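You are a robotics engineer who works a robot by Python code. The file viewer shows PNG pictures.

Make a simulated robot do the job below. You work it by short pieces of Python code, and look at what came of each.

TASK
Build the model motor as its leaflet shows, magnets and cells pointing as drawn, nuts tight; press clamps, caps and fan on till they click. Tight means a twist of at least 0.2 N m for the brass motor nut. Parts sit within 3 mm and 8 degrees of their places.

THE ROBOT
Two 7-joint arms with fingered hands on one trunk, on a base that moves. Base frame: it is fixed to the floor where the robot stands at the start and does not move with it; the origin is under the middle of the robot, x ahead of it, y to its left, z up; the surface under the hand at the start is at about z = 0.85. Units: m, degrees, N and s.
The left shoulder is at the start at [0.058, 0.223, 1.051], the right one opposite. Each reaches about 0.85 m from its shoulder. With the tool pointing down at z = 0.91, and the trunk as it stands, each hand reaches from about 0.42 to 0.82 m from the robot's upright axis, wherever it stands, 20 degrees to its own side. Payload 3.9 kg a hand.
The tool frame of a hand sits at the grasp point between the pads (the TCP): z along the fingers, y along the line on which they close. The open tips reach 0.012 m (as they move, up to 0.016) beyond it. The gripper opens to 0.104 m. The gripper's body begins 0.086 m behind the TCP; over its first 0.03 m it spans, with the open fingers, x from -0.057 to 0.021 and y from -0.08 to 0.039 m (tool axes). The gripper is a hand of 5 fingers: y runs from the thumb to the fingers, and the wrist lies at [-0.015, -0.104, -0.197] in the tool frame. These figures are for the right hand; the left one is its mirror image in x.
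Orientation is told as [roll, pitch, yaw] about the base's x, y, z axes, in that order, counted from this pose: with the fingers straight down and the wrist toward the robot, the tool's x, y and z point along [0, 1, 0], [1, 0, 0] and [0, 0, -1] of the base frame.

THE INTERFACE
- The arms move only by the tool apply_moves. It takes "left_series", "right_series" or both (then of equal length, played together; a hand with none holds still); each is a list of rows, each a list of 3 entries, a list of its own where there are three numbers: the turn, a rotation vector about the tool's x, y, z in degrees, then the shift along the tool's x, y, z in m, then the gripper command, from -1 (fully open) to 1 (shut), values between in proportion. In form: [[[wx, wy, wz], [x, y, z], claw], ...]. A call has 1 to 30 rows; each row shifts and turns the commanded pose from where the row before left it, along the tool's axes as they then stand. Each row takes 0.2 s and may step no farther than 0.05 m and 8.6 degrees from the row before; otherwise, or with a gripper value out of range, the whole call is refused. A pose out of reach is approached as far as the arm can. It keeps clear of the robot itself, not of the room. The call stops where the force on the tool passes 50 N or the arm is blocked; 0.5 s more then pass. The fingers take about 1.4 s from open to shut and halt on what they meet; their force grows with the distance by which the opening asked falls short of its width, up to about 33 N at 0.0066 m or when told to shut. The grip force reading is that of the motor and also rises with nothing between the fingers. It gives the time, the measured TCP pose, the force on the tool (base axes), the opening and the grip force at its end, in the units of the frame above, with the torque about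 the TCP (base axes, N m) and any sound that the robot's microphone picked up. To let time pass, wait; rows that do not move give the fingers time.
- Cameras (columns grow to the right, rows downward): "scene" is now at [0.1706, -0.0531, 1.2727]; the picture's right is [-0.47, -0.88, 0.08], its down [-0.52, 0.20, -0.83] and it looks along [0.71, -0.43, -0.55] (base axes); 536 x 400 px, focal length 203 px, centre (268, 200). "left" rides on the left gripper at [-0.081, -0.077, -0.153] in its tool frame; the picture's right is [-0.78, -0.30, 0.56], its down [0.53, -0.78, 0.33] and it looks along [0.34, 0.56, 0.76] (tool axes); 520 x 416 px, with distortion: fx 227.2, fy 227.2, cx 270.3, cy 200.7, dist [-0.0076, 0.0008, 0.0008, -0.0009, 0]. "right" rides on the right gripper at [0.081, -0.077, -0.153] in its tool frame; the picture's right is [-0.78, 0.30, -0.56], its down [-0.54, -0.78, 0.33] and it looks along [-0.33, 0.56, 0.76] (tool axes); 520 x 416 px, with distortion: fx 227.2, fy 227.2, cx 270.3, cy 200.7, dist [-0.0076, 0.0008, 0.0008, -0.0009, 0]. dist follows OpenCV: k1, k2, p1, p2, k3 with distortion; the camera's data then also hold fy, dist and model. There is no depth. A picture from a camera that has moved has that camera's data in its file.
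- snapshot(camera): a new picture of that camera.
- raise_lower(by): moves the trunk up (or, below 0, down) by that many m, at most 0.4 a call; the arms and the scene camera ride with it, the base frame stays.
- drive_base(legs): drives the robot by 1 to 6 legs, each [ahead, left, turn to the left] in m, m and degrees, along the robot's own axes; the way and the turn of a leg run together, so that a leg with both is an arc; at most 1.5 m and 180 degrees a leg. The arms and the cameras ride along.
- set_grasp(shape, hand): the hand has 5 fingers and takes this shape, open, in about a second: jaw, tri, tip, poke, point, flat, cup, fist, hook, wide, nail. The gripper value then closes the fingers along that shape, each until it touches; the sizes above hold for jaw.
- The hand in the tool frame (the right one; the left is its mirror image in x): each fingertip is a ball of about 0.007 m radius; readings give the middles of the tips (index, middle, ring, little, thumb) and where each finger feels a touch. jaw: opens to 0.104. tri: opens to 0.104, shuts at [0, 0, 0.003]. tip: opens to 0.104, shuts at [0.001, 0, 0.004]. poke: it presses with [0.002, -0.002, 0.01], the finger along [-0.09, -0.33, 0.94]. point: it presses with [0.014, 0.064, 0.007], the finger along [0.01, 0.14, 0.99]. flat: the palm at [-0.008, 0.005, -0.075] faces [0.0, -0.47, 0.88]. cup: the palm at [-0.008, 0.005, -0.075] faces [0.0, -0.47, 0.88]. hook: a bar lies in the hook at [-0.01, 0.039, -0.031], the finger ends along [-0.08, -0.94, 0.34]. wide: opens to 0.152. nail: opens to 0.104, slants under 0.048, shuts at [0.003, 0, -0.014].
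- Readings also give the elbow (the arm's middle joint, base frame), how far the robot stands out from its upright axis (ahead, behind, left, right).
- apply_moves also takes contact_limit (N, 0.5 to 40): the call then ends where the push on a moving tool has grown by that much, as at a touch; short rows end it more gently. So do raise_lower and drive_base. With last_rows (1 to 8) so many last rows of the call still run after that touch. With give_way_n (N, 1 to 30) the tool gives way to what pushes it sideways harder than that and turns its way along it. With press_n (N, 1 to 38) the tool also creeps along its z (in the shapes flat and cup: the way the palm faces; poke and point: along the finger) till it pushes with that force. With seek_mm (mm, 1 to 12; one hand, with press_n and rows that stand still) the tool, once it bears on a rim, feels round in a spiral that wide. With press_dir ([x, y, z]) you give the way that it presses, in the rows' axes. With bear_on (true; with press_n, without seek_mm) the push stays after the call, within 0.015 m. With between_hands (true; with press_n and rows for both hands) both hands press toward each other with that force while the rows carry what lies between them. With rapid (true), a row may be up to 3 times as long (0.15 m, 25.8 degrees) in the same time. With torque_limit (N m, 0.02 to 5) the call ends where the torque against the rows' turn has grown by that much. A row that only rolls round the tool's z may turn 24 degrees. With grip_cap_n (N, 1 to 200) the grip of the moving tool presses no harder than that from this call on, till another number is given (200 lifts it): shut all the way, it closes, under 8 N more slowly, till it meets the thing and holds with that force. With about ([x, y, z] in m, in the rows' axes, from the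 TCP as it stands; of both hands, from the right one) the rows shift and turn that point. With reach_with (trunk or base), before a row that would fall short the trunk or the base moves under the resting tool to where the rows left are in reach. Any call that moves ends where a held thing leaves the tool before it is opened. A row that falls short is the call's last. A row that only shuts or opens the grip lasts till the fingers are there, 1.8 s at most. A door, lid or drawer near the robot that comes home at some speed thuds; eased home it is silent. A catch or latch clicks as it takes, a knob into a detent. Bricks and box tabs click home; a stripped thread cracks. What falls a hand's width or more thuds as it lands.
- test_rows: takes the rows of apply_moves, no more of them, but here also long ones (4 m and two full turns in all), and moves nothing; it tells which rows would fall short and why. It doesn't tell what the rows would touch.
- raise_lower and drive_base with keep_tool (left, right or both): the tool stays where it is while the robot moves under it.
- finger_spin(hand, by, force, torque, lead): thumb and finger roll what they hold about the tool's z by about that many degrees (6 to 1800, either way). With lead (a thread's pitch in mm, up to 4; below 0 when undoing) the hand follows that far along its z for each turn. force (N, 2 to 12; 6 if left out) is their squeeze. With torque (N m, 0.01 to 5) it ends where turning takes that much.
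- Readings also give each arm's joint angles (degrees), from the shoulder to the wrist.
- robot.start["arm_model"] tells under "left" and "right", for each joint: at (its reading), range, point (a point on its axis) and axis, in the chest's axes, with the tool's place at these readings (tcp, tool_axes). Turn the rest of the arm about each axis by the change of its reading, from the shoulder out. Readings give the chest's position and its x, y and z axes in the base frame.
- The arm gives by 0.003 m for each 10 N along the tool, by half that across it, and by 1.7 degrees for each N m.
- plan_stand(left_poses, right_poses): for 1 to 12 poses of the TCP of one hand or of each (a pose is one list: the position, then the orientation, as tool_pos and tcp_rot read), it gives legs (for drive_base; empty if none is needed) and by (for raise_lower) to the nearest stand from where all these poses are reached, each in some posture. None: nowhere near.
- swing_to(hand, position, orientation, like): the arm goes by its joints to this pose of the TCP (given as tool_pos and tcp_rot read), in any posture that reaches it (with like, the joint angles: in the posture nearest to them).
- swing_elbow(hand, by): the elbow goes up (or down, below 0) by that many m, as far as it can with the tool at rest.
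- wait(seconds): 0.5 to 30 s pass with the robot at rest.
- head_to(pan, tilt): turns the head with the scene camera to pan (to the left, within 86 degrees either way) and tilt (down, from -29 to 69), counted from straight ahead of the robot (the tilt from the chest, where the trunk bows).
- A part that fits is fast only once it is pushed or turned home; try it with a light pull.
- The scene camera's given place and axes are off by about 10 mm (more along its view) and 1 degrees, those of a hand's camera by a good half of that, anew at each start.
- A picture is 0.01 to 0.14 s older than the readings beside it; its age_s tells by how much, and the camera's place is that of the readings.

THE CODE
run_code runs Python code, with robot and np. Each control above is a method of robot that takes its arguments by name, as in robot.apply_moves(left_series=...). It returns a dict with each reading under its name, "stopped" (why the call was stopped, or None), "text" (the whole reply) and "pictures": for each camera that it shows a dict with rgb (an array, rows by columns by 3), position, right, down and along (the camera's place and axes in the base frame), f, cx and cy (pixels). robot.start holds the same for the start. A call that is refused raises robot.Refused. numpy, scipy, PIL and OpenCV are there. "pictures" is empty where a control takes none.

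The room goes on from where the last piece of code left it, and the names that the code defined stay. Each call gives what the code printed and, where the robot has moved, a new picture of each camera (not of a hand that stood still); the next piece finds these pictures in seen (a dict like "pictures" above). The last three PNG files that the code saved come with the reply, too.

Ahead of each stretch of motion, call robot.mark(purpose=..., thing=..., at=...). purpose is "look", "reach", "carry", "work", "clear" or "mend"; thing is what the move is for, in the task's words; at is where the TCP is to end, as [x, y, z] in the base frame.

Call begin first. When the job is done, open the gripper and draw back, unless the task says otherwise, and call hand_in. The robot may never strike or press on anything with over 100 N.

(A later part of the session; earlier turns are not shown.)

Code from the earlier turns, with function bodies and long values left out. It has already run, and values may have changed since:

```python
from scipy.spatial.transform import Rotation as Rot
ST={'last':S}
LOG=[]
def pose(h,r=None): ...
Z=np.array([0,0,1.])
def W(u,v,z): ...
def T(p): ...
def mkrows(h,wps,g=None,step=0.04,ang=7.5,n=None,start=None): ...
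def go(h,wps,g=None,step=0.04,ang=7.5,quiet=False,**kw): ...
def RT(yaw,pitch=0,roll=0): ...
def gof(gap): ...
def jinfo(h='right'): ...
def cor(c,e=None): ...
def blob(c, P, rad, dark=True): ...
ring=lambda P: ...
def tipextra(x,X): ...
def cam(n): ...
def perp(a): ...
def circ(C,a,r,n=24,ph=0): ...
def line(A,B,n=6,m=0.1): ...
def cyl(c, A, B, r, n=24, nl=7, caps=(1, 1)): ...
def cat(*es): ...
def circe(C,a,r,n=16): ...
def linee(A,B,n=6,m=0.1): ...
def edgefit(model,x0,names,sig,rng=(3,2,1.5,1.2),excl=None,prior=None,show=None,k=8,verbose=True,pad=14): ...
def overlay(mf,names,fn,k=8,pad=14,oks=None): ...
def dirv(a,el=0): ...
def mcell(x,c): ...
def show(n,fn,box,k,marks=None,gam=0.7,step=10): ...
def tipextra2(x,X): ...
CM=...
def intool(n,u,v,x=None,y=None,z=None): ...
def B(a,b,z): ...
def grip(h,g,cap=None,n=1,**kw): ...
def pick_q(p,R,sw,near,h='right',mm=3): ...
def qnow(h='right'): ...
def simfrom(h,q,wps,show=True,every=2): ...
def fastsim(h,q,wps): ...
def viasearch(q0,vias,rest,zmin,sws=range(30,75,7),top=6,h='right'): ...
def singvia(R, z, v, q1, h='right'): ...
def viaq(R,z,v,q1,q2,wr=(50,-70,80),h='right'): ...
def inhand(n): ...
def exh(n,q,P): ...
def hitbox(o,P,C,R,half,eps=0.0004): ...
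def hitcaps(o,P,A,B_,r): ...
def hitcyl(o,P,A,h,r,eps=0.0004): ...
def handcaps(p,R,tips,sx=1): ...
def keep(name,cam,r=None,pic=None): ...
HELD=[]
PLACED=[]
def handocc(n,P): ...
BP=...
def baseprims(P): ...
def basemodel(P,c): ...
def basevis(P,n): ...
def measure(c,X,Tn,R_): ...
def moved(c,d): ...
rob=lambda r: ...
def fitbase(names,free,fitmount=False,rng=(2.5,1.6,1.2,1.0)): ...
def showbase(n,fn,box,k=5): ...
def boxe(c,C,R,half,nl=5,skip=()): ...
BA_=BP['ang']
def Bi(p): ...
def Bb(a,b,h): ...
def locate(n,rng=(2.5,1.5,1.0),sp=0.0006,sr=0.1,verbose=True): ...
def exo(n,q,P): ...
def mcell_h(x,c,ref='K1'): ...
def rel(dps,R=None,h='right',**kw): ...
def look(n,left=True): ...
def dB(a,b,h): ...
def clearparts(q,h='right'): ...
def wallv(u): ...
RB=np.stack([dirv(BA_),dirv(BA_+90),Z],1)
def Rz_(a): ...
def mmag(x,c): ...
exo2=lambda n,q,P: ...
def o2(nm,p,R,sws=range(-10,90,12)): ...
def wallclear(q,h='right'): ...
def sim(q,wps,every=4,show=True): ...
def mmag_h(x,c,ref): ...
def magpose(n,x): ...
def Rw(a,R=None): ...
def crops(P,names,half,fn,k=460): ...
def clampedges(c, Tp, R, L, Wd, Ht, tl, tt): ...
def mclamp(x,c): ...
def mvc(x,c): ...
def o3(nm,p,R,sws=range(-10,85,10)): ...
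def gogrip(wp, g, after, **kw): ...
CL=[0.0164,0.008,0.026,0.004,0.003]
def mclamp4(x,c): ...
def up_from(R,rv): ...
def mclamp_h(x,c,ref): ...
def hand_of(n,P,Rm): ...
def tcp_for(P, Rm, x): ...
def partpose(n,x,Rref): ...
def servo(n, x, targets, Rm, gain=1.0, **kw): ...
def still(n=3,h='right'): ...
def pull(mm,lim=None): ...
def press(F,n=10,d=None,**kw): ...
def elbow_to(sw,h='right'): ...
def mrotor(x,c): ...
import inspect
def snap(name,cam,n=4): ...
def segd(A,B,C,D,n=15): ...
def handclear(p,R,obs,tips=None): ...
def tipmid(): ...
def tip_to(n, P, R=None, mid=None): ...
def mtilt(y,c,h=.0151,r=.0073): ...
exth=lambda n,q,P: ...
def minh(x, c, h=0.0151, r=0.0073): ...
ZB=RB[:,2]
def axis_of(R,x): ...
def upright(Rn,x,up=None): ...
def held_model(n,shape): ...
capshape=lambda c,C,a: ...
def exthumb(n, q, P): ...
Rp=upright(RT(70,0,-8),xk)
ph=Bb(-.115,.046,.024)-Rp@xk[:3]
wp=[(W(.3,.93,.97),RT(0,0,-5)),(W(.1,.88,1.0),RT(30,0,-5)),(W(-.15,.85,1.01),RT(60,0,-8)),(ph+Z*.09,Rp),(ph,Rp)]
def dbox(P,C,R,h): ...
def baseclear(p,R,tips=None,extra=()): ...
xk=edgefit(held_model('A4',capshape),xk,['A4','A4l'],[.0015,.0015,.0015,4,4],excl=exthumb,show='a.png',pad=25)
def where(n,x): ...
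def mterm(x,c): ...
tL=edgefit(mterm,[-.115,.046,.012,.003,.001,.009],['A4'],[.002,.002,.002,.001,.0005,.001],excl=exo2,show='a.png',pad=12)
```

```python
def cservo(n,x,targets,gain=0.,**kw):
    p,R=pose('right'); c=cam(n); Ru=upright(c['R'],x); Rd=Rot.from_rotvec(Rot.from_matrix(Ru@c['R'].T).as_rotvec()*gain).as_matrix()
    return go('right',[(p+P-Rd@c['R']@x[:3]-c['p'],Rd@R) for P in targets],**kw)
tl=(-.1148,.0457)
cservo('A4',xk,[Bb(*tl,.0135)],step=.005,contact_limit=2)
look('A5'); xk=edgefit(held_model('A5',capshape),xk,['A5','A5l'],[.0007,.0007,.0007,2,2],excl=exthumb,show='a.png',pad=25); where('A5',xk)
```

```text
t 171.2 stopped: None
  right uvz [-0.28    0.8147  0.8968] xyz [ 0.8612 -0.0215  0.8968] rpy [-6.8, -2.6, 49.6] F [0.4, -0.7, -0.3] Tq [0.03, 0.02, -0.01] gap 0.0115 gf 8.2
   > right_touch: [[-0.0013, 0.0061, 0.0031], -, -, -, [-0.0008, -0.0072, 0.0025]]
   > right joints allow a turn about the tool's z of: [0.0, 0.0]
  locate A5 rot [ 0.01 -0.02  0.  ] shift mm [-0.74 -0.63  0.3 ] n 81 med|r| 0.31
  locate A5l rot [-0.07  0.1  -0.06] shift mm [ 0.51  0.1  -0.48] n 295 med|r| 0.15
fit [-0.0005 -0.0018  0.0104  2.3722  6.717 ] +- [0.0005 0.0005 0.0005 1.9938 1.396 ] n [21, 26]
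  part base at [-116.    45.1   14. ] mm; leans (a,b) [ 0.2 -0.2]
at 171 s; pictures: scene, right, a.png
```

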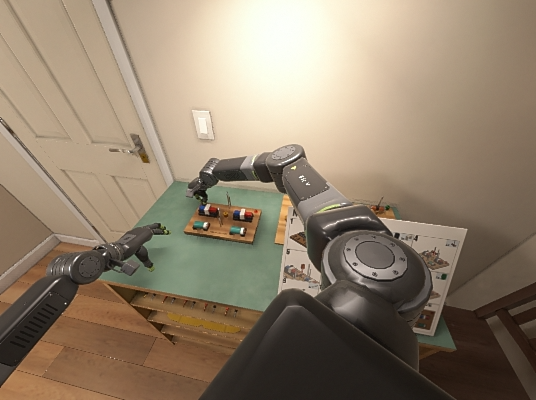

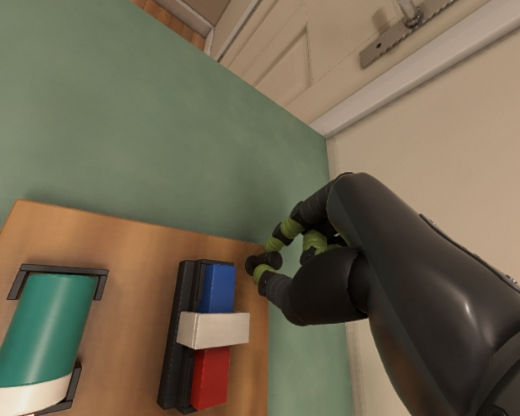

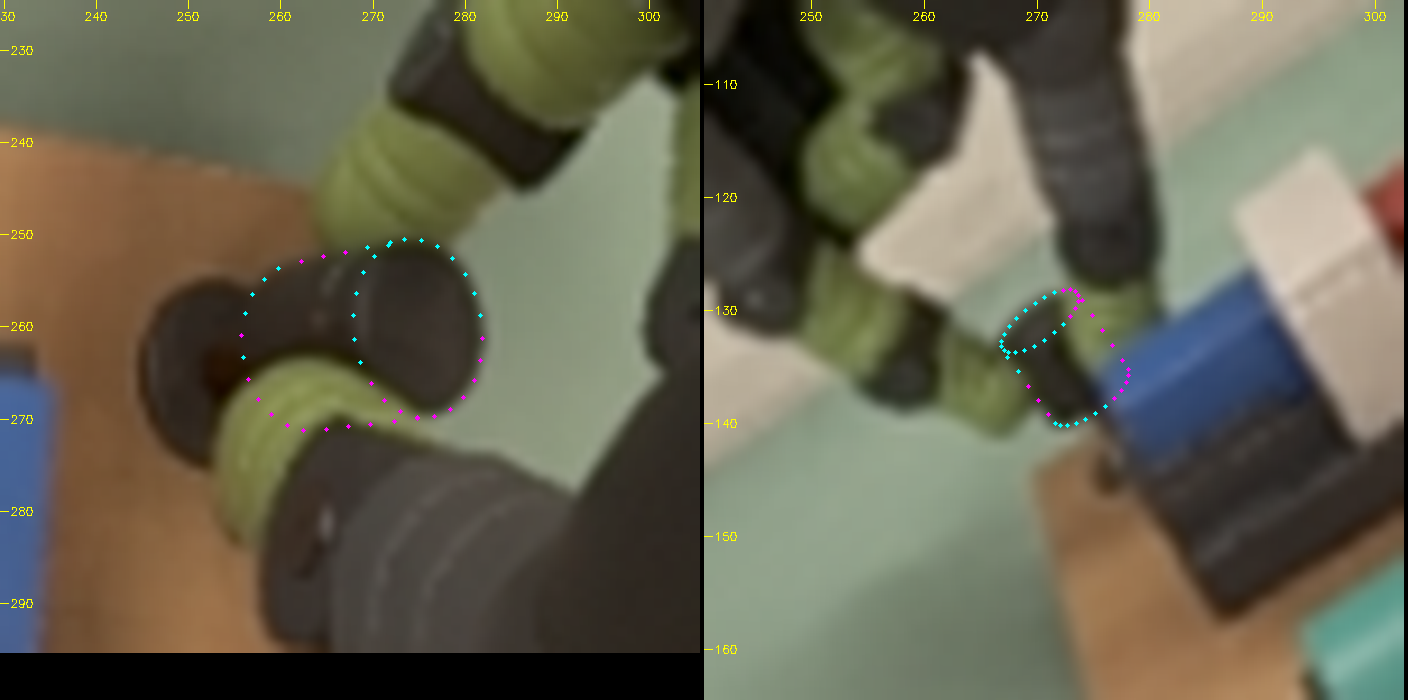

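```python
r=cservo('A5',xk,[Bb(*tl,.013),Bb(*tl,.012),Bb(*tl,-.002)],step=.002,contact_limit=3)
look('A6'); xk=edgefit(held_model('A6',capshape),xk,['A6','A6l'],[.0007,.0007,.0015,2,3],excl=exthumb,show='a.png',pad=25); where('A6',xk)
```

```text
t 173.6 stopped: stopped in row 9 (right hand): the force on the tool changed by as much as was asked; the commanded pose now lies on the row's line, as far along as the tool got
  right uvz [-0.2776  0.8136  0.8866] xyz [ 0.8593 -0.0234  0.8866] rpy [-6.8, -2.6, 49.6] F [-0.8, 1.4, -0.5] Tq [0.0, -0.01, -0.01] gap 0.0109 gf 11.1
   > right_touch: [[-0.0001, 0.0073, 0.0037], -, -, -, [-0.0009, -0.0076, 0.002]]
   > right joints allow a turn about the tool's z of: [0.0, 0.0]
   > stopped in row 9 (right hand): the force on the tool changed by as much as was asked; the commanded pose now lies on the row's line, as far along as the tool got
  locate A6 rot [ 0.01  0.   -0.06] shift mm [-1.07  0.58  0.23] n 78 med|r| 0.25
  locate A6l rot [-0.05  0.09 -0.06] shift mm [ 0.43  0.12 -0.46] n 286 med|r| 0.24
fit [-0.0002 -0.0012  0.0106  2.328   7.9625] +- [0.0007 0.0007 0.0007 2.295  1.6667] n [16, 18]
  part base at [-114.5   45.2    3.6] mm; leans (a,b) [0.7 1. ]
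at 174 s; pictures: scene, right, a.png
```

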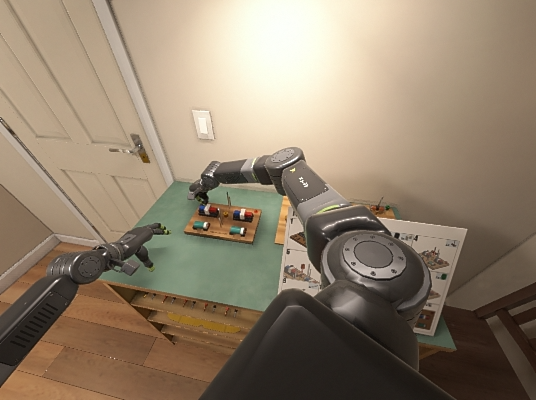

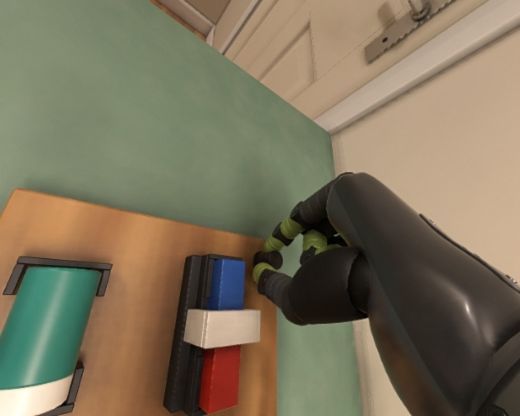

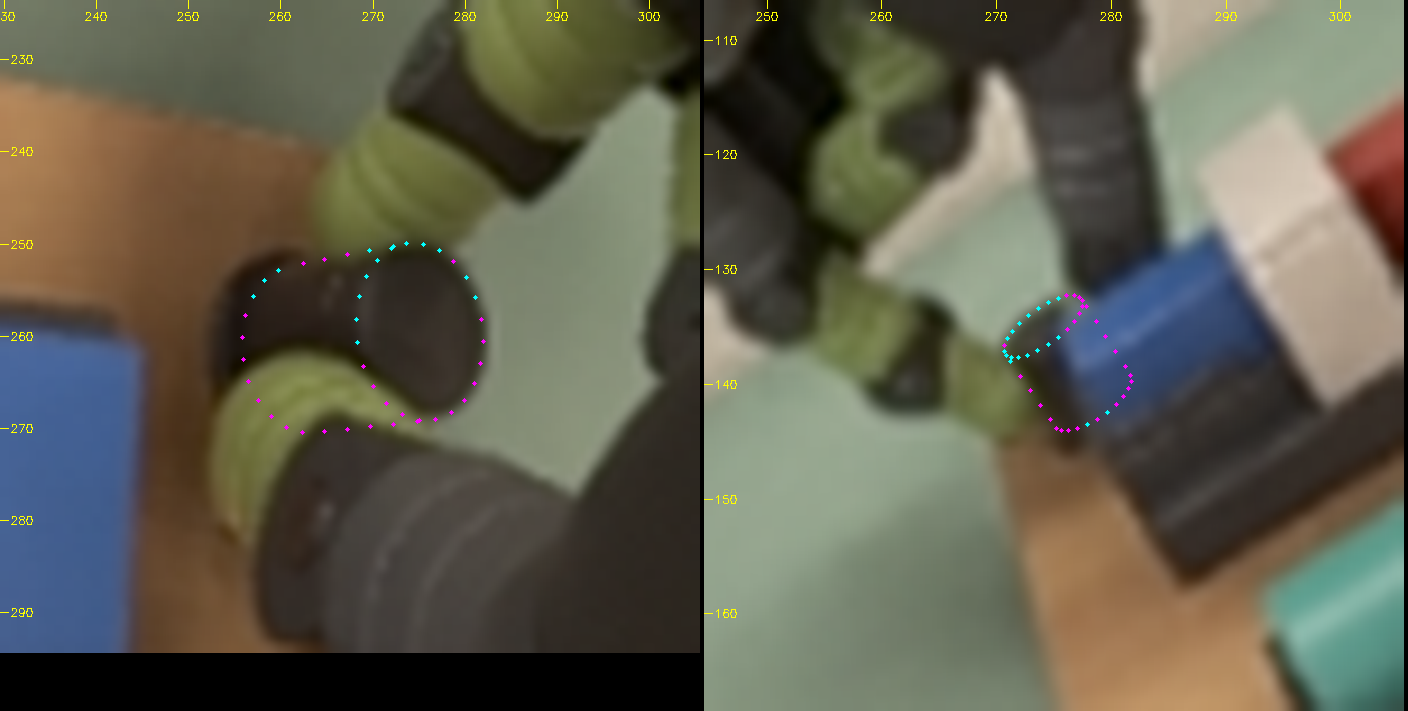

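```python
robot.mark(purpose='work',thing='black cap',at=Bb(-.115,.046,.011).tolist())
r=press(11,8)
look('A7'); xk=edgefit(held_model('A7',capshape),xk,['A7','A7l'],[.0007,.0007,.002,2,3],excl=exthumb,show='a.png',pad=25); where('A7',xk)
```

```text
t 175.7 stopped: None
  right uvz [-0.2784  0.811   0.8832] xyz [ 0.8572 -0.0218  0.8832] rpy [-6.8, -2.6, 49.6] F [-14.7, -3.5, 12.7] Tq [-0.14, 0.05, -0.04] gap 0.0045 gf 18.0
   > left_mean force: [-0.07, 0.04, -0.08]
   > right_mean force: [-9.98, -1.71, 8.89]
   > right_touch: [[-0.0014, -0.002, 0.0022], -, -, -, [-0.003, -0.008, 0.0063]]
   > right joints allow a turn about the tool's z of: [0.0, 0.0]
  locate A7 rot [-0.   -0.02  0.02] shift mm [ 0.1  -0.1  -0.33] n 45 med|r| 0.21
  locate A7l rot [-0.13  0.02  0.13] shift mm [ 0.8  -0.11  0.18] n 300 med|r| 0.25
fit [-0.0002 -0.0009  0.0102  1.7167  8.8488] +- [0.0012 0.0009 0.0012 3.7729 5.6885] n [1, 12]
  part base at [-114.5   42.    -0. ] mm; leans (a,b) [1.6 1.6]
at 176 s; pictures: scene, right, a.png
```

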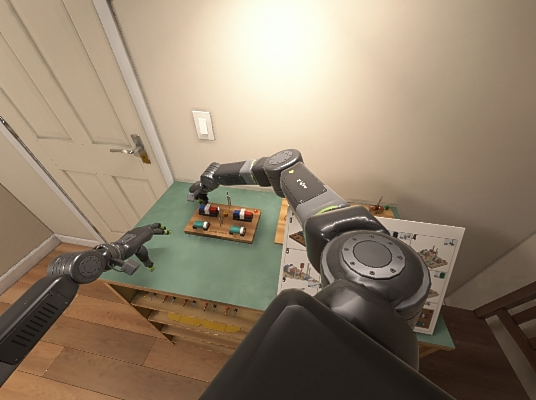

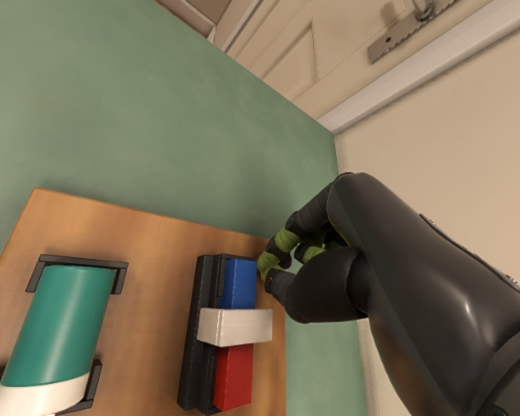

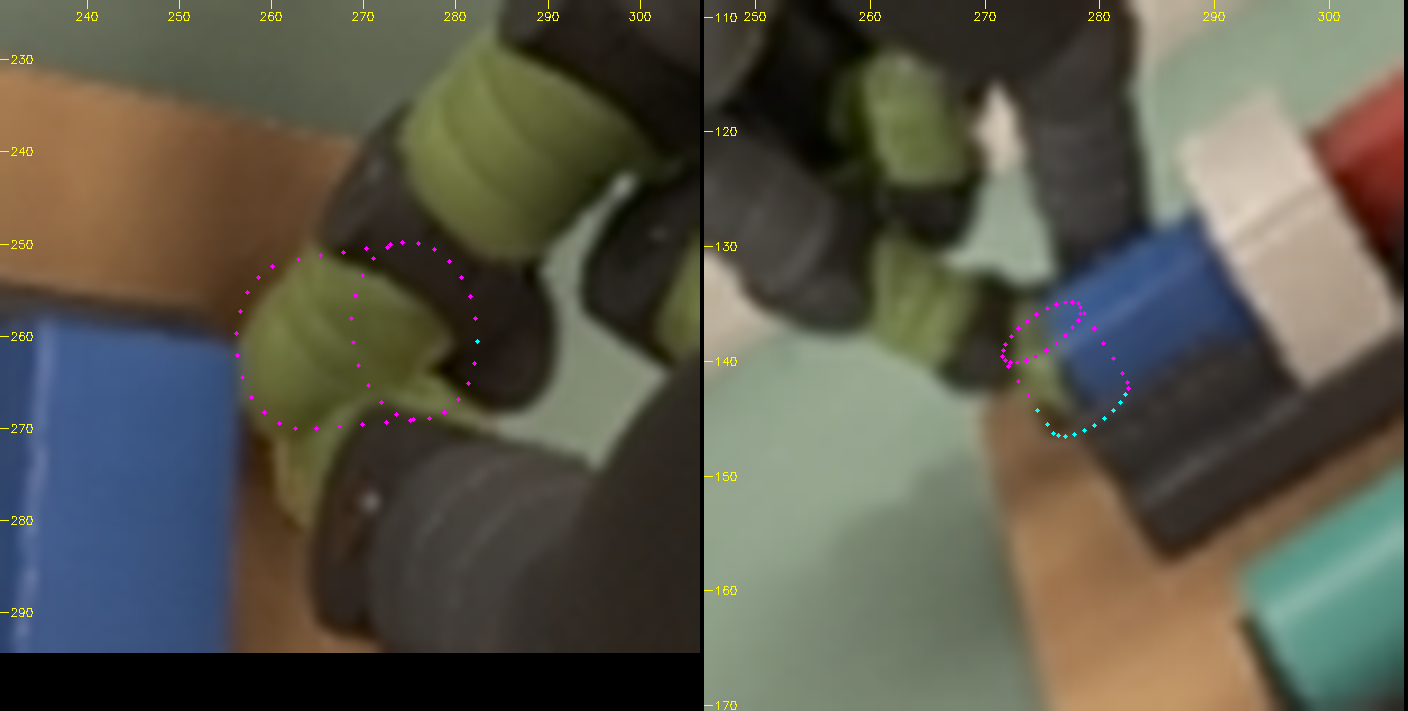

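```python
print(r['text'][:2500]); c=cam('A7'); t=np.array(r['right_fingertips']); print((1e3*np.array([Bi(c['p']+c['R']@a) for a in t])).round(1))
show('A7l','b.png',(230,60,500,260),4)
```

```text
clock: 175.7
left_tool_pos: [0.605, 0.0851, 0.931]
left_tcp_rot: [-6.0, -18.1, -18.2]
left_ft_force: [1.5, 0.0, 0.7]
left_mean force: [-0.07, 0.04, -0.08]
left_wrist_torque: [0.01, 0.01, 0.0]
left_finger_gap: 0.1038
left_gripper_force: 0.0
left_shape: jaw
left_fingertips: [[-0.0064, 0.0587, 0.0026], [0.0117, 0.059, 0.0044], [0.0283, 0.0602, 0.0], [0.0433, 0.0567, -0.0187], [0.0006, -0.0583, 0.0018]]
left_joint angles: [63.6, 6.8, -78.4, 65.1, 78.1, -31.9, -11.7]
left_elbow: [0.1694, 0.2246, 1.1133]
right_tool_pos: [0.8572, -0.0218, 0.8832]
right_tcp_rot: [-6.8, -2.6, 49.6]
right_ft_force: [-14.7, -3.5, 12.7]
right_mean force: [-9.98, -1.71, 8.89]
right_wrist_torque: [-0.14, 0.05, -0.04]
right_finger_gap: 0.0045
right_gripper_force: 18.0
right_shape: tip
right_fingertips: [[0.0044, -0.0062, -0.0021], [-0.0082, -0.0038, -0.0485], [-0.0246, -0.0069, -0.0559], [-0.0368, -0.0074, -0.0619], [-0.0035, -0.009, 0.0011]]
right_touch: [[-0.0014, -0.002, 0.0022], -, -, -, [-0.003, -0.008, 0.0063]]
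right_joint angles: [76.6, 42.8, -102.5, 51.5, 82.3, -27.9, 9.0]
right_elbow: [0.5884, -0.3059, 1.1902]
right joints allow a turn about the tool's z of: [0.0, 0.0]
trunk travel left (down, up): [-0.37, 0.021]
robot x, y, heading: [0.1114, -0.1617, 42.2]
stands out: [0.688, 0.319, 0.316, 0.5]
chest position: [0.0843, -0.1801, 1.2562]
chest axes: [[0.739, 0.6737, -0.0012], [-0.6737, 0.739, -0.0004], [0.0006, 0.0011, 1.0]]
head pan, tilt: [-51.9, 42.0]
[[-111.2   34.3   11.4]
 [-108.9   40.9   59.1]
 [-100.1   54.    68.2]
 [ -95.2   64.4   75.6]
 [-105.7   41.     9.1]]
at 176 s; pictures: b.png
```

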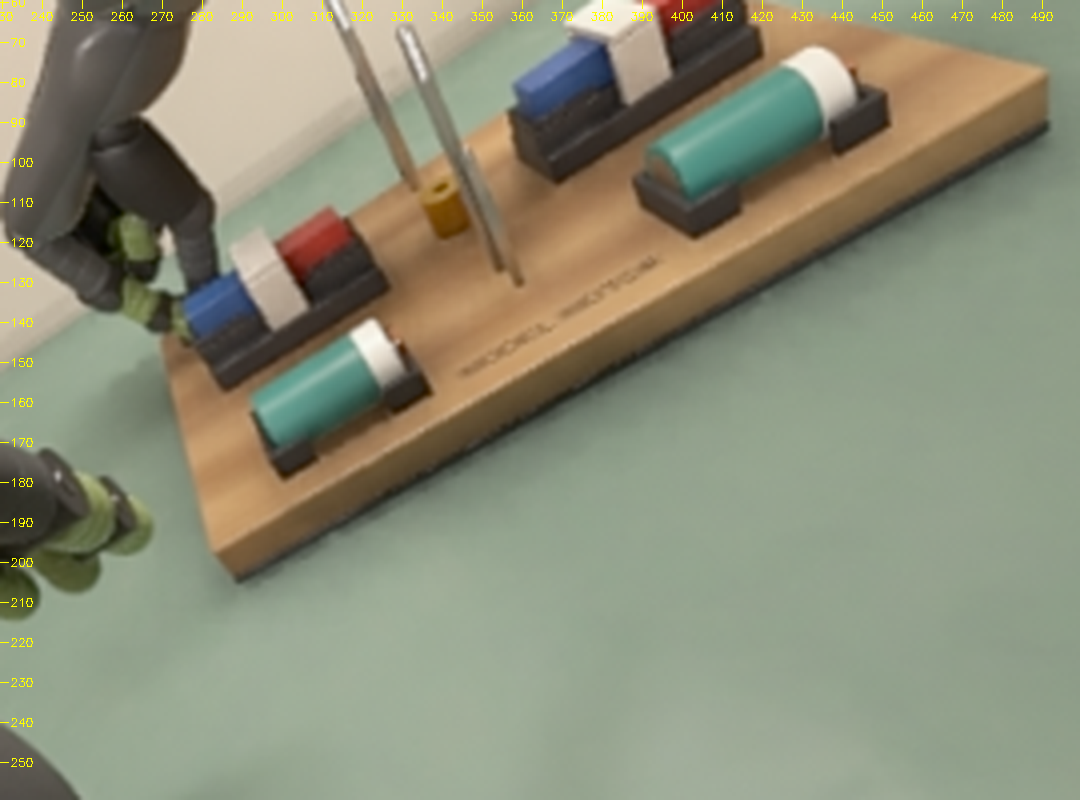

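```python
robot.mark(purpose='mend',thing='black cap',at=Bb(-.115,.046,.026).tolist())
grip('right',gof(.03),8)
look('A8')
def mcapw(y,c):
    C=Bb(*y[:3]); ax=RB@np.array([np.sin(np.radians(y[3])),np.sin(np.radians(y[4])),1]); ax/=np.linalg.norm(ax); return capshape(c,C,ax)
y=edgefit(mcapw,[-.1148,.0457,.002,0,0],['A8'],[.0004,.0004,.002,1.5,1.5],excl=exthumb,show='a.png',pad=25)
```

```text
t 177.5 stopped: None
  right uvz [-0.2814  0.8124  0.8857] xyz [ 0.8595 -0.0194  0.8857] rpy [-6.7, -2.6, 49.5] F [2.0, 1.6, 5.6] Tq [-0.1, 0.08, -0.01] gap 0.0355 gf 0.1
   > left_mean force: [0.07, -0.14, -0.05]
   > right_mean force: [-3.64, -0.28, 5.38]
   > right_touch: [-, -, -, -, [0.0041, -0.0289, 0.0119]]
   > right joints allow a turn about the tool's z of: [0.0, 0.0]
   > heard: pop
  tips [[0.0001, 0.0227, 0.0041], [-0.0086, -0.0041, -0.0467], [-0.0246, -0.0069, -0.0559], [-0.0368, -0.0074, -0.0619], [-0.0006, -0.0263, 0.0032]]
  locate A8 rot [-0.01 -0.03  0.03] shift mm [ 0.42 -1.04 -0.54] n 66 med|r| 0.29
  locate A8l rot [-0.11  0.07  0.09] shift mm [ 1.11 -0.03 -0.39] n 292 med|r| 0.25
fit [-0.1146  0.0458  0.0034  0.5721  0.1027] +- [0.0004 0.0007 0.0008 1.4993 1.6392] n [40]
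at 177 s; pictures: scene, right, a.png
```

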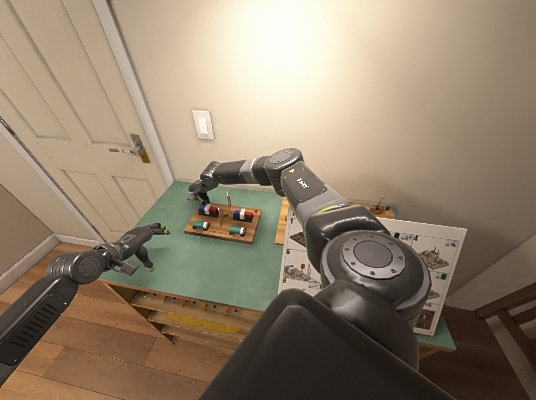

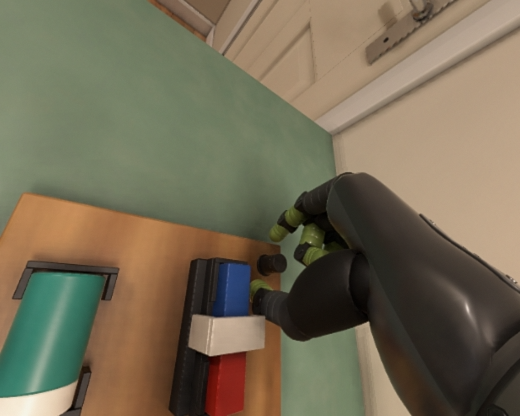

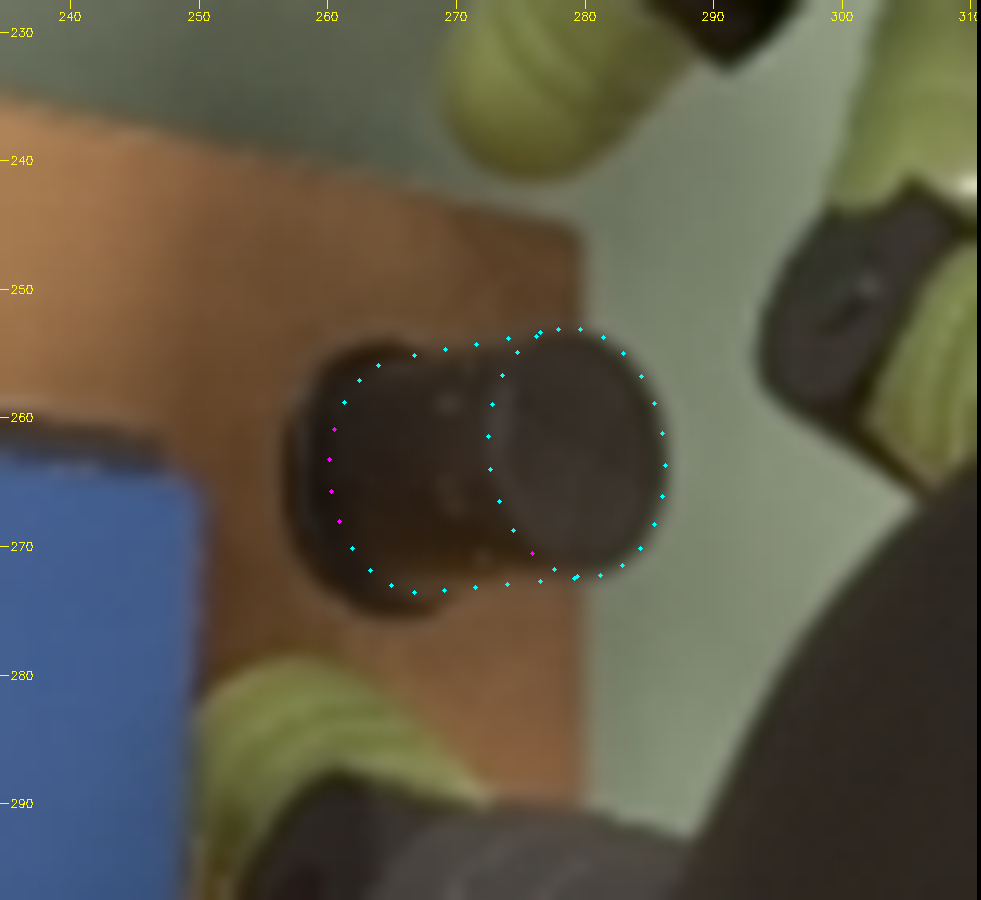

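```python
print(r['text'][-300:])
for n in (['A4','A4l'],['A6','A6l'],['A8','A8l']):
    C0=T(Bb(-.073,0,.0382)); y=edgefit(mclamp4,[*C0,BA_],n,[.001,.001,.002,2],excl=exo,show='a.png',verbose=False); print(n,(1e3*Bi(W(*y[:3]))).round(1),y[3].round(1))
```

```text
[0.0, 0.0]
trunk travel left (down, up): [-0.37, 0.021]
robot x, y, heading: [0.1114, -0.1617, 42.2]
stands out: [0.688, 0.319, 0.316, 0.5]
chest position: [0.0843, -0.1801, 1.2562]
chest axes: [[0.739, 0.6737, -0.0012], [-0.6737, 0.739, -0.0004], [0.0006, 0.0011, 1.0]]
head pan, tilt: [-51.9, 42.0]
['A4', 'A4l'] [-73.4   1.2  36.3] 1.0
['A6', 'A6l'] [-72.7   1.1  36.3] -3.9
['A8', 'A8l'] [-72.5   1.1  35.4] 2.3
at 177 s; pictures: a.png
```

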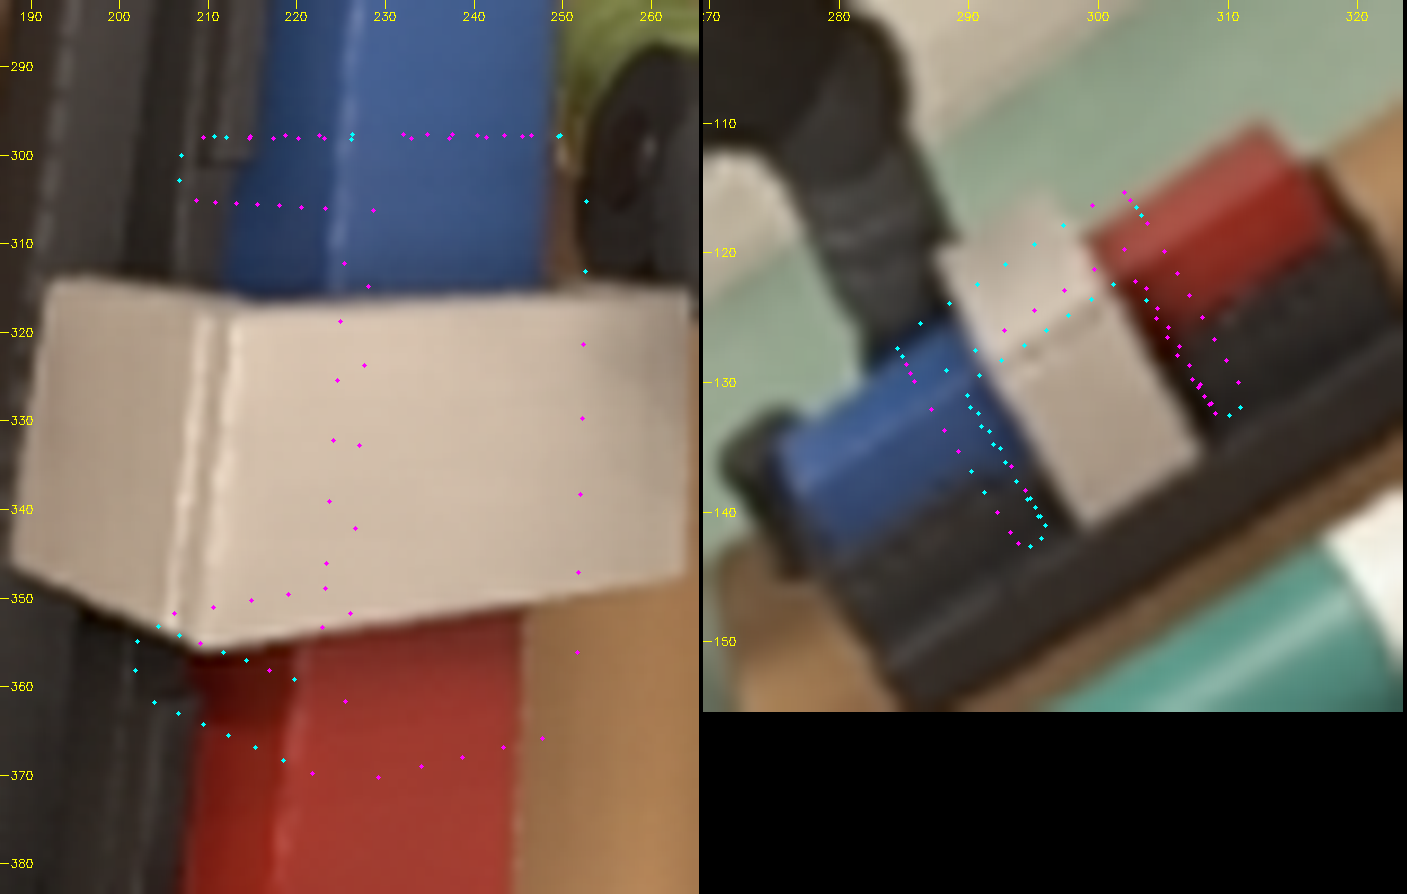

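```python
for n in (['K23','K23l'],['A4','A4l'],['A6','A6l'],['A8','A8l']):
    C0=T(Bb(-.073,0,.0382)); y=edgefit(mclamp4,[*C0,BA_+90],n,[.001,.001,.002,2],excl=exo,show='a.png',verbose=False); print(n,(1e3*Bi(W(*y[:3]))).round(1),y[3].round(1))
print([ (l['clock'],l.get('heard')) for l in LOG if 'heard' in l['text']])
def snap(name,cam,n=4):
    CM.pop(name,None); ims=[]
    for i in range(n):
        s=robot.snapshot(camera=cam); ims.append(s['pictures'][cam]['rgb'].astype(np.float32))
        for l in s['text'].split('\n'):
            if 'heard' in l: print('  (picture call)',l)
    pic=dict(s['pictures'][cam]); pic['rgb']=np.mean(ims,0)
    rr=s if (cam+'_tool_pos') in s or (cam=='scene' and 'robot x, y, heading' in s) else ST['last']
    return keep(name,cam,rr,pic)
```

```text
['K23', 'K23l'] [-73.2  -0.4  38. ] 90.8
['A4', 'A4l'] [-72.8  -0.5  38.4] 90.6
['A6', 'A6l'] [-72.6  -0.5  38.5] 90.8
['A8', 'A8l'] [-71.7  -0.7  37.9] 89.2
[(111.3, 'snap'), (115.8, 'pop'), (119.3, 'snap'), (144.7, 'snap'), (177.5, 'pop')]
at 177 s; pictures: a.png
```

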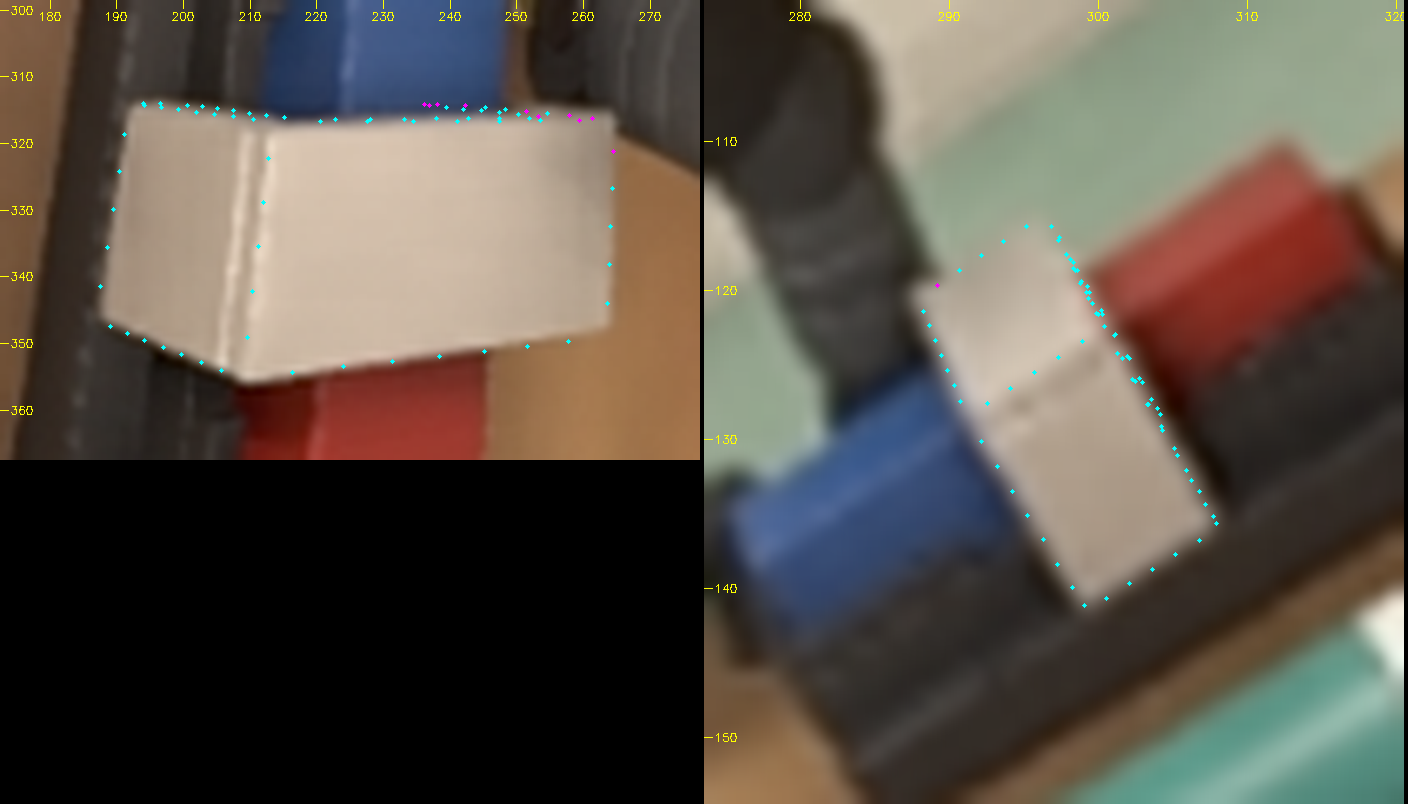

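```python
C0=T(Bb(-.073,0,.0382))
for n in (['A5'],['A6'],['A7'],['A8'],['A5l'],['A6l'],['A7l'],['A8l']):
    y=edgefit(mclamp4,[*C0,BA_+90],n,[.002,.002,.0003,3],excl=exo,verbose=False); print(n,(1e3*Bi(W(*y[:3]))).round(1),y[3].round(1))
c=cam('A8'); print(baseclear(c['p'],c['R']))
crops(Bb(-.075,0,.03),['A6','A7','A8','A6l','A7l','A8l'],.035,'a.png')
```

```text
['A5'] [-72.7  -0.4  38.2] 89.8
['A6'] [-72.6  -0.5  38.4] 90.6
['A7'] [-72.7   0.7  38.1] 89.5
['A8'] [-71.9  -1.   38.4] 90.1
['A5l'] [-72.6  -0.8  38.3] 90.7
['A6l'] [-72.9  -0.6  38.3] 92.1
['A7l'] [-72.8  -0.9  38.2] 91.6
['A8l'] [-71.7  -1.7  38.2] 91.3
{3: (np.float64(6.4), 13), 5: (np.float64(-2.1), 13)}
at 177 s; pictures: a.png
```

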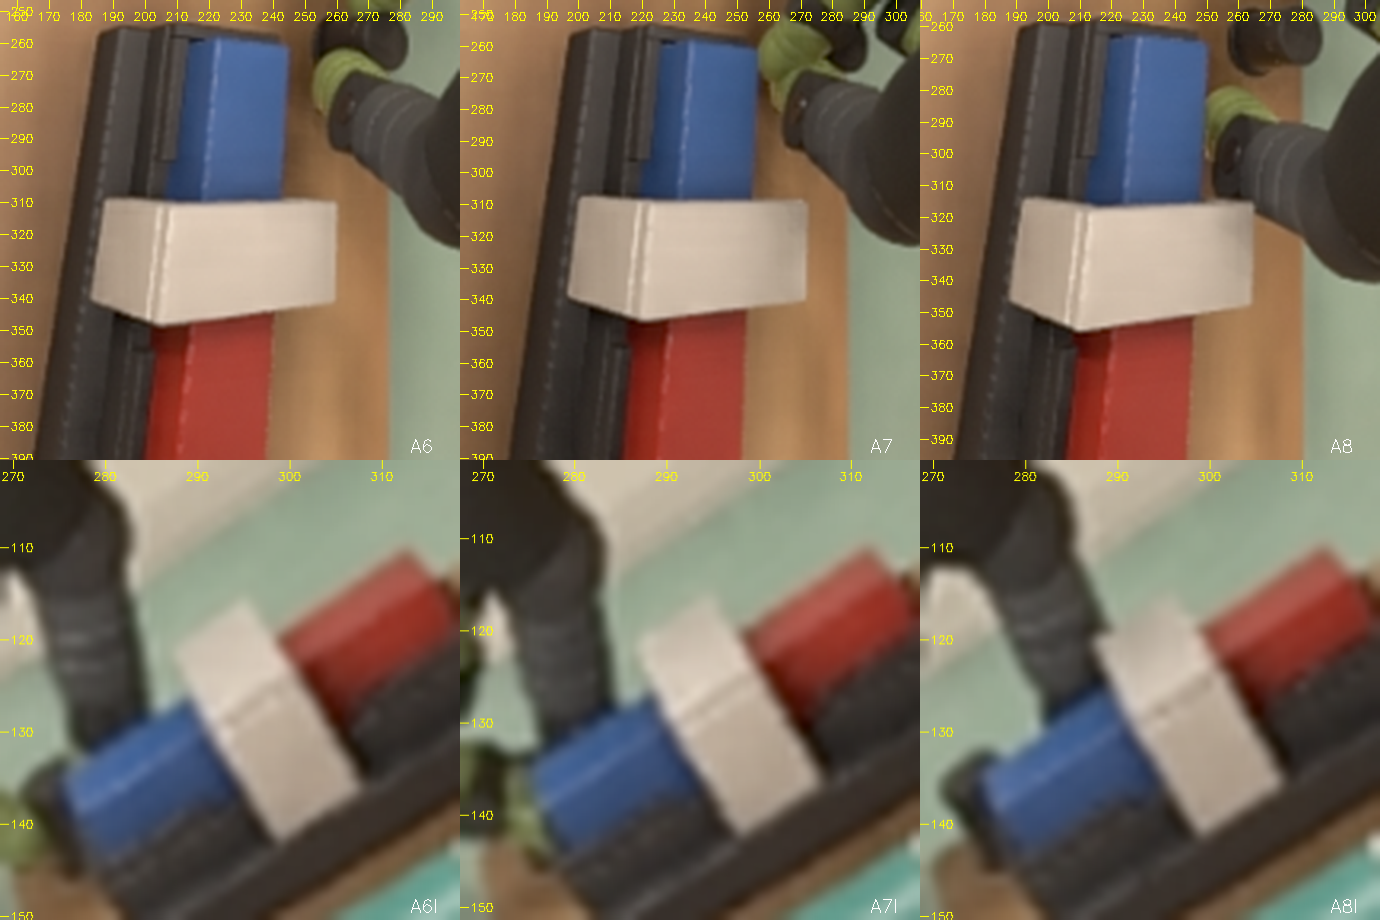

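```python
P=Bb(-.1147,.0458,.0135); p1=tip_to('A8',P,mid=np.array([.0008,-.001,.0033])); p,R=pose('right'); print((1e3*RB.T@(p1-p)).round(1))
go('right',[(p1,R)],step=.003)
look('A9'); y=edgefit(mcapw,[-.1148,.0457,.003,0,0],['A9'],[.0004,.0004,.002,1.5,1.5],excl=exthumb,show='a.png',pad=25)
c=cam('A9'); print('cap in tool',(1e3*c['R'].T@(Bb(y[0],y[1],.0135)-c['p'])).round(1),ST['last']['right_fingertips'],baseclear(c['p'],c['R']))
```

```text
[2.8 5.2 4.5]
t 178.8 stopped: None
  right uvz [-0.2775  0.8189  0.886 ] xyz [ 0.8643 -0.0254  0.886 ] rpy [-6.5, -2.4, 49.4] F [-1.6, 1.3, 7.5] Tq [-0.12, 0.18, -0.09] gap 0.0319 gf 0.1
   > right_touch: [-, -, -, -, [0.004, -0.0273, 0.0118]]
   > right joints allow a turn about the tool's z of: [0.0, 0.0]
  locate A9 rot [ 0.   -0.    0.03] shift mm [ 0.41  0.5  -0.23] n 53 med|r| 0.26
  locate A9l rot [-0.06  0.09  0.11] shift mm [ 0.4  -0.78 -0.63] n 301 med|r| 0.26
fit [-0.1149  0.0457  0.0029  2.8242  1.1568] +- [0.0003 0.0007 0.0013 1.5042 2.3033] n [26]
cap in tool [ 3.6 -0.5 -0.9] [[0.0001, 0.0227, 0.0041], [-0.0086, -0.0041, -0.0467], [-0.0246, -0.0069, -0.0559], [-0.0368, -0.0074, -0.0619], [0.0002, -0.0247, 0.0033]] {3: (np.float64(13.4), 14), 5: (np.float64(3.3), 14)}
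at 179 s; pictures: scene, right, a.png
```

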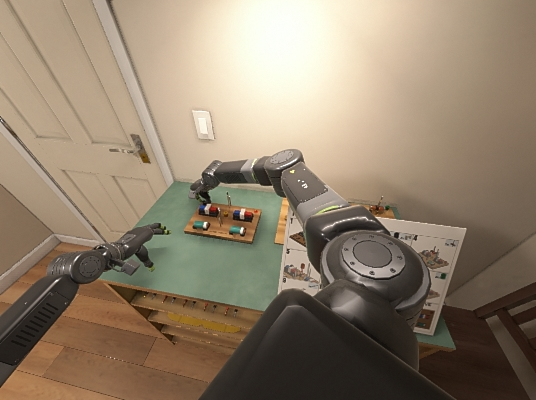

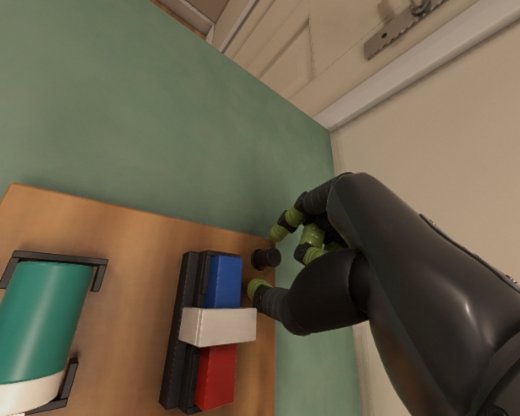

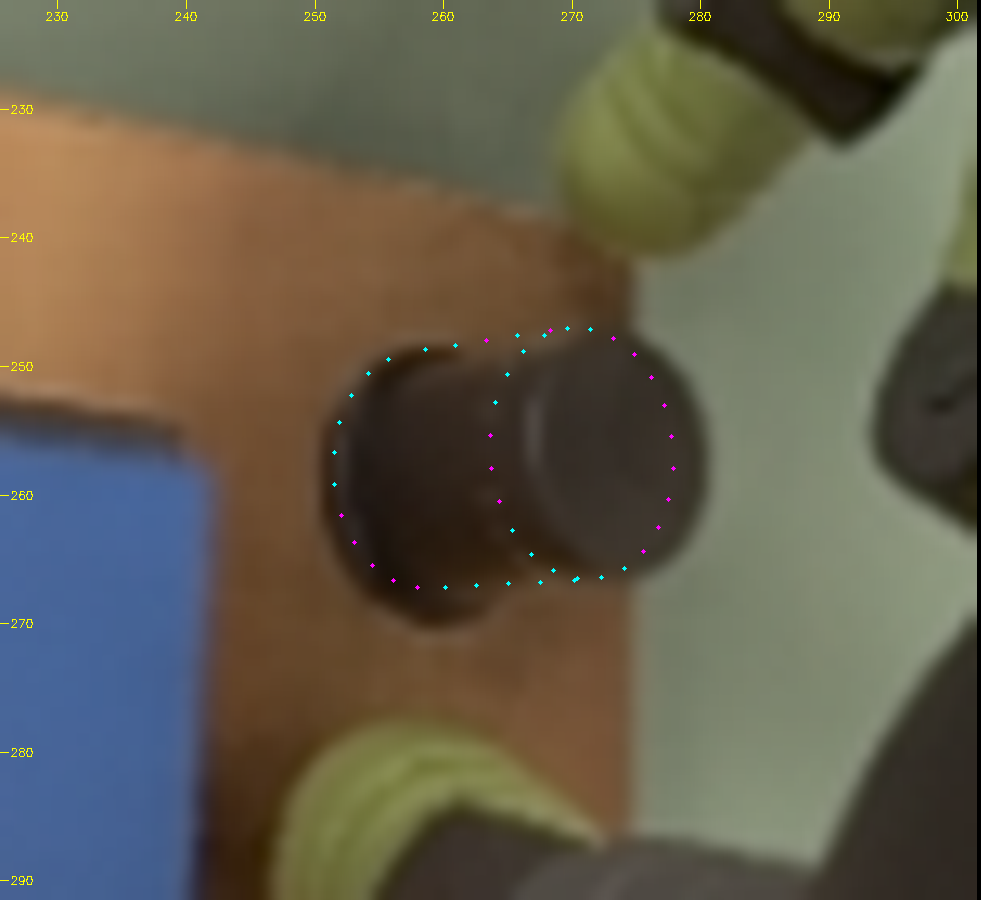

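```python
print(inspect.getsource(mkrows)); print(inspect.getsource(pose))
for n in ['A6','A7','A8','A9','A6l','A7l','A8l','A9l']: locate(n,rng=(6,4,2.5,1.5,1),sp=.003,sr=.1)
print([ (l['clock'],l['right_tool_pos'],l['right_ft_force']) for l in LOG[-4:]])
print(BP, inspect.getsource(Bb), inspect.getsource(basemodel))
```

```text
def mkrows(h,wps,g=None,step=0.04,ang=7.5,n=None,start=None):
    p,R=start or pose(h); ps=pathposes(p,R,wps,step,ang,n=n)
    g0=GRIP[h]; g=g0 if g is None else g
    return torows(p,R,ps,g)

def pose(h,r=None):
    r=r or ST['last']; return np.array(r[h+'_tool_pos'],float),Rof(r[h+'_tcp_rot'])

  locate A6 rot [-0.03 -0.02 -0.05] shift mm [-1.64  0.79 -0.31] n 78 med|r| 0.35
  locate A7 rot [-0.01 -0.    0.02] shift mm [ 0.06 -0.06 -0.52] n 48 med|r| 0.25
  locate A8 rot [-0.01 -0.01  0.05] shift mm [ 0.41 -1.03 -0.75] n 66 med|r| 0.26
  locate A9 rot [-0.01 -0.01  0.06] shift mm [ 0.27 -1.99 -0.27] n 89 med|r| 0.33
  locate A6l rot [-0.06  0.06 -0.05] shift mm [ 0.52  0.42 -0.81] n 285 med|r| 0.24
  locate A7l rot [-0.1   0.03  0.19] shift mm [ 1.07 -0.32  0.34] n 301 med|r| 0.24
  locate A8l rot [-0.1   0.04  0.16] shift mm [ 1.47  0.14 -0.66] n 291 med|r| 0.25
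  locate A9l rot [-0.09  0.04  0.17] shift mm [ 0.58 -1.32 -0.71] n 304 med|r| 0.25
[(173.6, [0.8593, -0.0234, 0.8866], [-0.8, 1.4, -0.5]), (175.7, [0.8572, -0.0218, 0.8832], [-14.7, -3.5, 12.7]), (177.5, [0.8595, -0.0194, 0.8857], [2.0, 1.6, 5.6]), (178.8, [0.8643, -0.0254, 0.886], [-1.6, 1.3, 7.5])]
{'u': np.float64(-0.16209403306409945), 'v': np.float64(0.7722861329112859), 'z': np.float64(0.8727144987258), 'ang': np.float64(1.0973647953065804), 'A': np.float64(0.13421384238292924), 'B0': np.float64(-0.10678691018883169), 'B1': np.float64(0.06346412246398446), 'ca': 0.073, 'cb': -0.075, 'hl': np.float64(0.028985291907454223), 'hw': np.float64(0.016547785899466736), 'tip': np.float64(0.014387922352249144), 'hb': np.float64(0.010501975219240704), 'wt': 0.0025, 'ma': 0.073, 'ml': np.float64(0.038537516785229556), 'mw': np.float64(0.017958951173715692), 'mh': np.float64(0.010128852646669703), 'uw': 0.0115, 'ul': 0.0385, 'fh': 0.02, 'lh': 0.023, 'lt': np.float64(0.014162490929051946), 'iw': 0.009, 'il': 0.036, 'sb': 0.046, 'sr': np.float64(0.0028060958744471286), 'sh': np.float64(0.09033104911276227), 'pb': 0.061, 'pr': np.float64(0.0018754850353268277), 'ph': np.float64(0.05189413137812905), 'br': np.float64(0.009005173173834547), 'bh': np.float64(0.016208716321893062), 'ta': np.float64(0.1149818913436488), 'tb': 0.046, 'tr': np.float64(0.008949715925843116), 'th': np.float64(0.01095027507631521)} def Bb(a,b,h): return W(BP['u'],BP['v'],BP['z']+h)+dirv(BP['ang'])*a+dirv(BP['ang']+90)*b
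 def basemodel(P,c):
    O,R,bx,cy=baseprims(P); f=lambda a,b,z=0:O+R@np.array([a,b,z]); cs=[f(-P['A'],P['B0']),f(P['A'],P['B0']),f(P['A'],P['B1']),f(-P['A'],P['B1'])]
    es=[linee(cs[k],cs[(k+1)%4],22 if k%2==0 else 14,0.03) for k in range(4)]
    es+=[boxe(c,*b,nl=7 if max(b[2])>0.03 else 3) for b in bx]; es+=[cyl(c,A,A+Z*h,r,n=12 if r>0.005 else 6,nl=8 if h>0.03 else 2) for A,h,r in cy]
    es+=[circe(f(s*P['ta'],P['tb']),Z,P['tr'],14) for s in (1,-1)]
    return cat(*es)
at 179 s; pictures: none, as the robot has not moved
```

```python
_loc0=locate
def locate(n,rng=(5,3,2,1.3,1.0),sp=0.0015,sr=0.1,verbose=True): return _loc0(n,rng,sp,sr,verbose)
locate('A9'); p1=tip_to('A9',P,mid=np.array([.0008,-.001,.0033])); p,R=pose('right'); d=p1-p; print((1e3*RB.T@d).round(1))
rel([Z*.007,d+Z*.007],step=.004)
look('A10'); y=edgefit(mcapw,[-.1148,.0457,.003,0,0],['A10'],[.0004,.0004,.002,1.5,1.5],excl=exthumb,show='a.png',pad=25)
c=cam('A10'); print('cap in tool',(1e3*c['R'].T@(Bb(y[0],y[1],.0135)-c['p'])).round(1),ST['last']['right_fingertips'],baseclear(c['p'],c['R']))
```

```text
locate A9 rot [-0.   -0.01  0.04] shift mm [ 0.37  0.69 -0.78] n 57 med|r| 0.26
[-1.3 -3.   4.4]
t 180.3 stopped: None
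  right uvz [-0.2769  0.8179  0.892 ] xyz [ 0.8631 -0.0256  0.892 ] rpy [-6.6, -2.5, 49.5] F [-1.3, -0.2, -0.8] Tq [-0.02, 0.01, -0.01] gap 0.032 gf 0.1
   > right joints allow a turn about the tool's z of: [0.0, 0.0]
  locate A10 rot [ 0.01 -0.02  0.07] shift mm [ 0.06  0.33 -1.37] n 64 med|r| 0.43
  locate A10l rot [-0.1   0.02  0.13] shift mm [ 1.89 -0.56  0.34] n 298 med|r| 0.25
fit [-0.1146  0.0458  0.0046  2.0447  2.0193] +- [0.0004 0.0007 0.0009 1.5276 1.6889] n [40]
cap in tool [ 2.9 -0.3  4.1] [[0.0001, 0.0227, 0.0041], [-0.0086, -0.0041, -0.0467], [-0.0246, -0.0069, -0.0559], [-0.0368, -0.0074, -0.0619], [-0.0003, -0.0233, 0.0037]] {3: (np.float64(14.8), 13), 5: (np.float64(5.7), 13)}
at 180 s; pictures: scene, right, a.png
```

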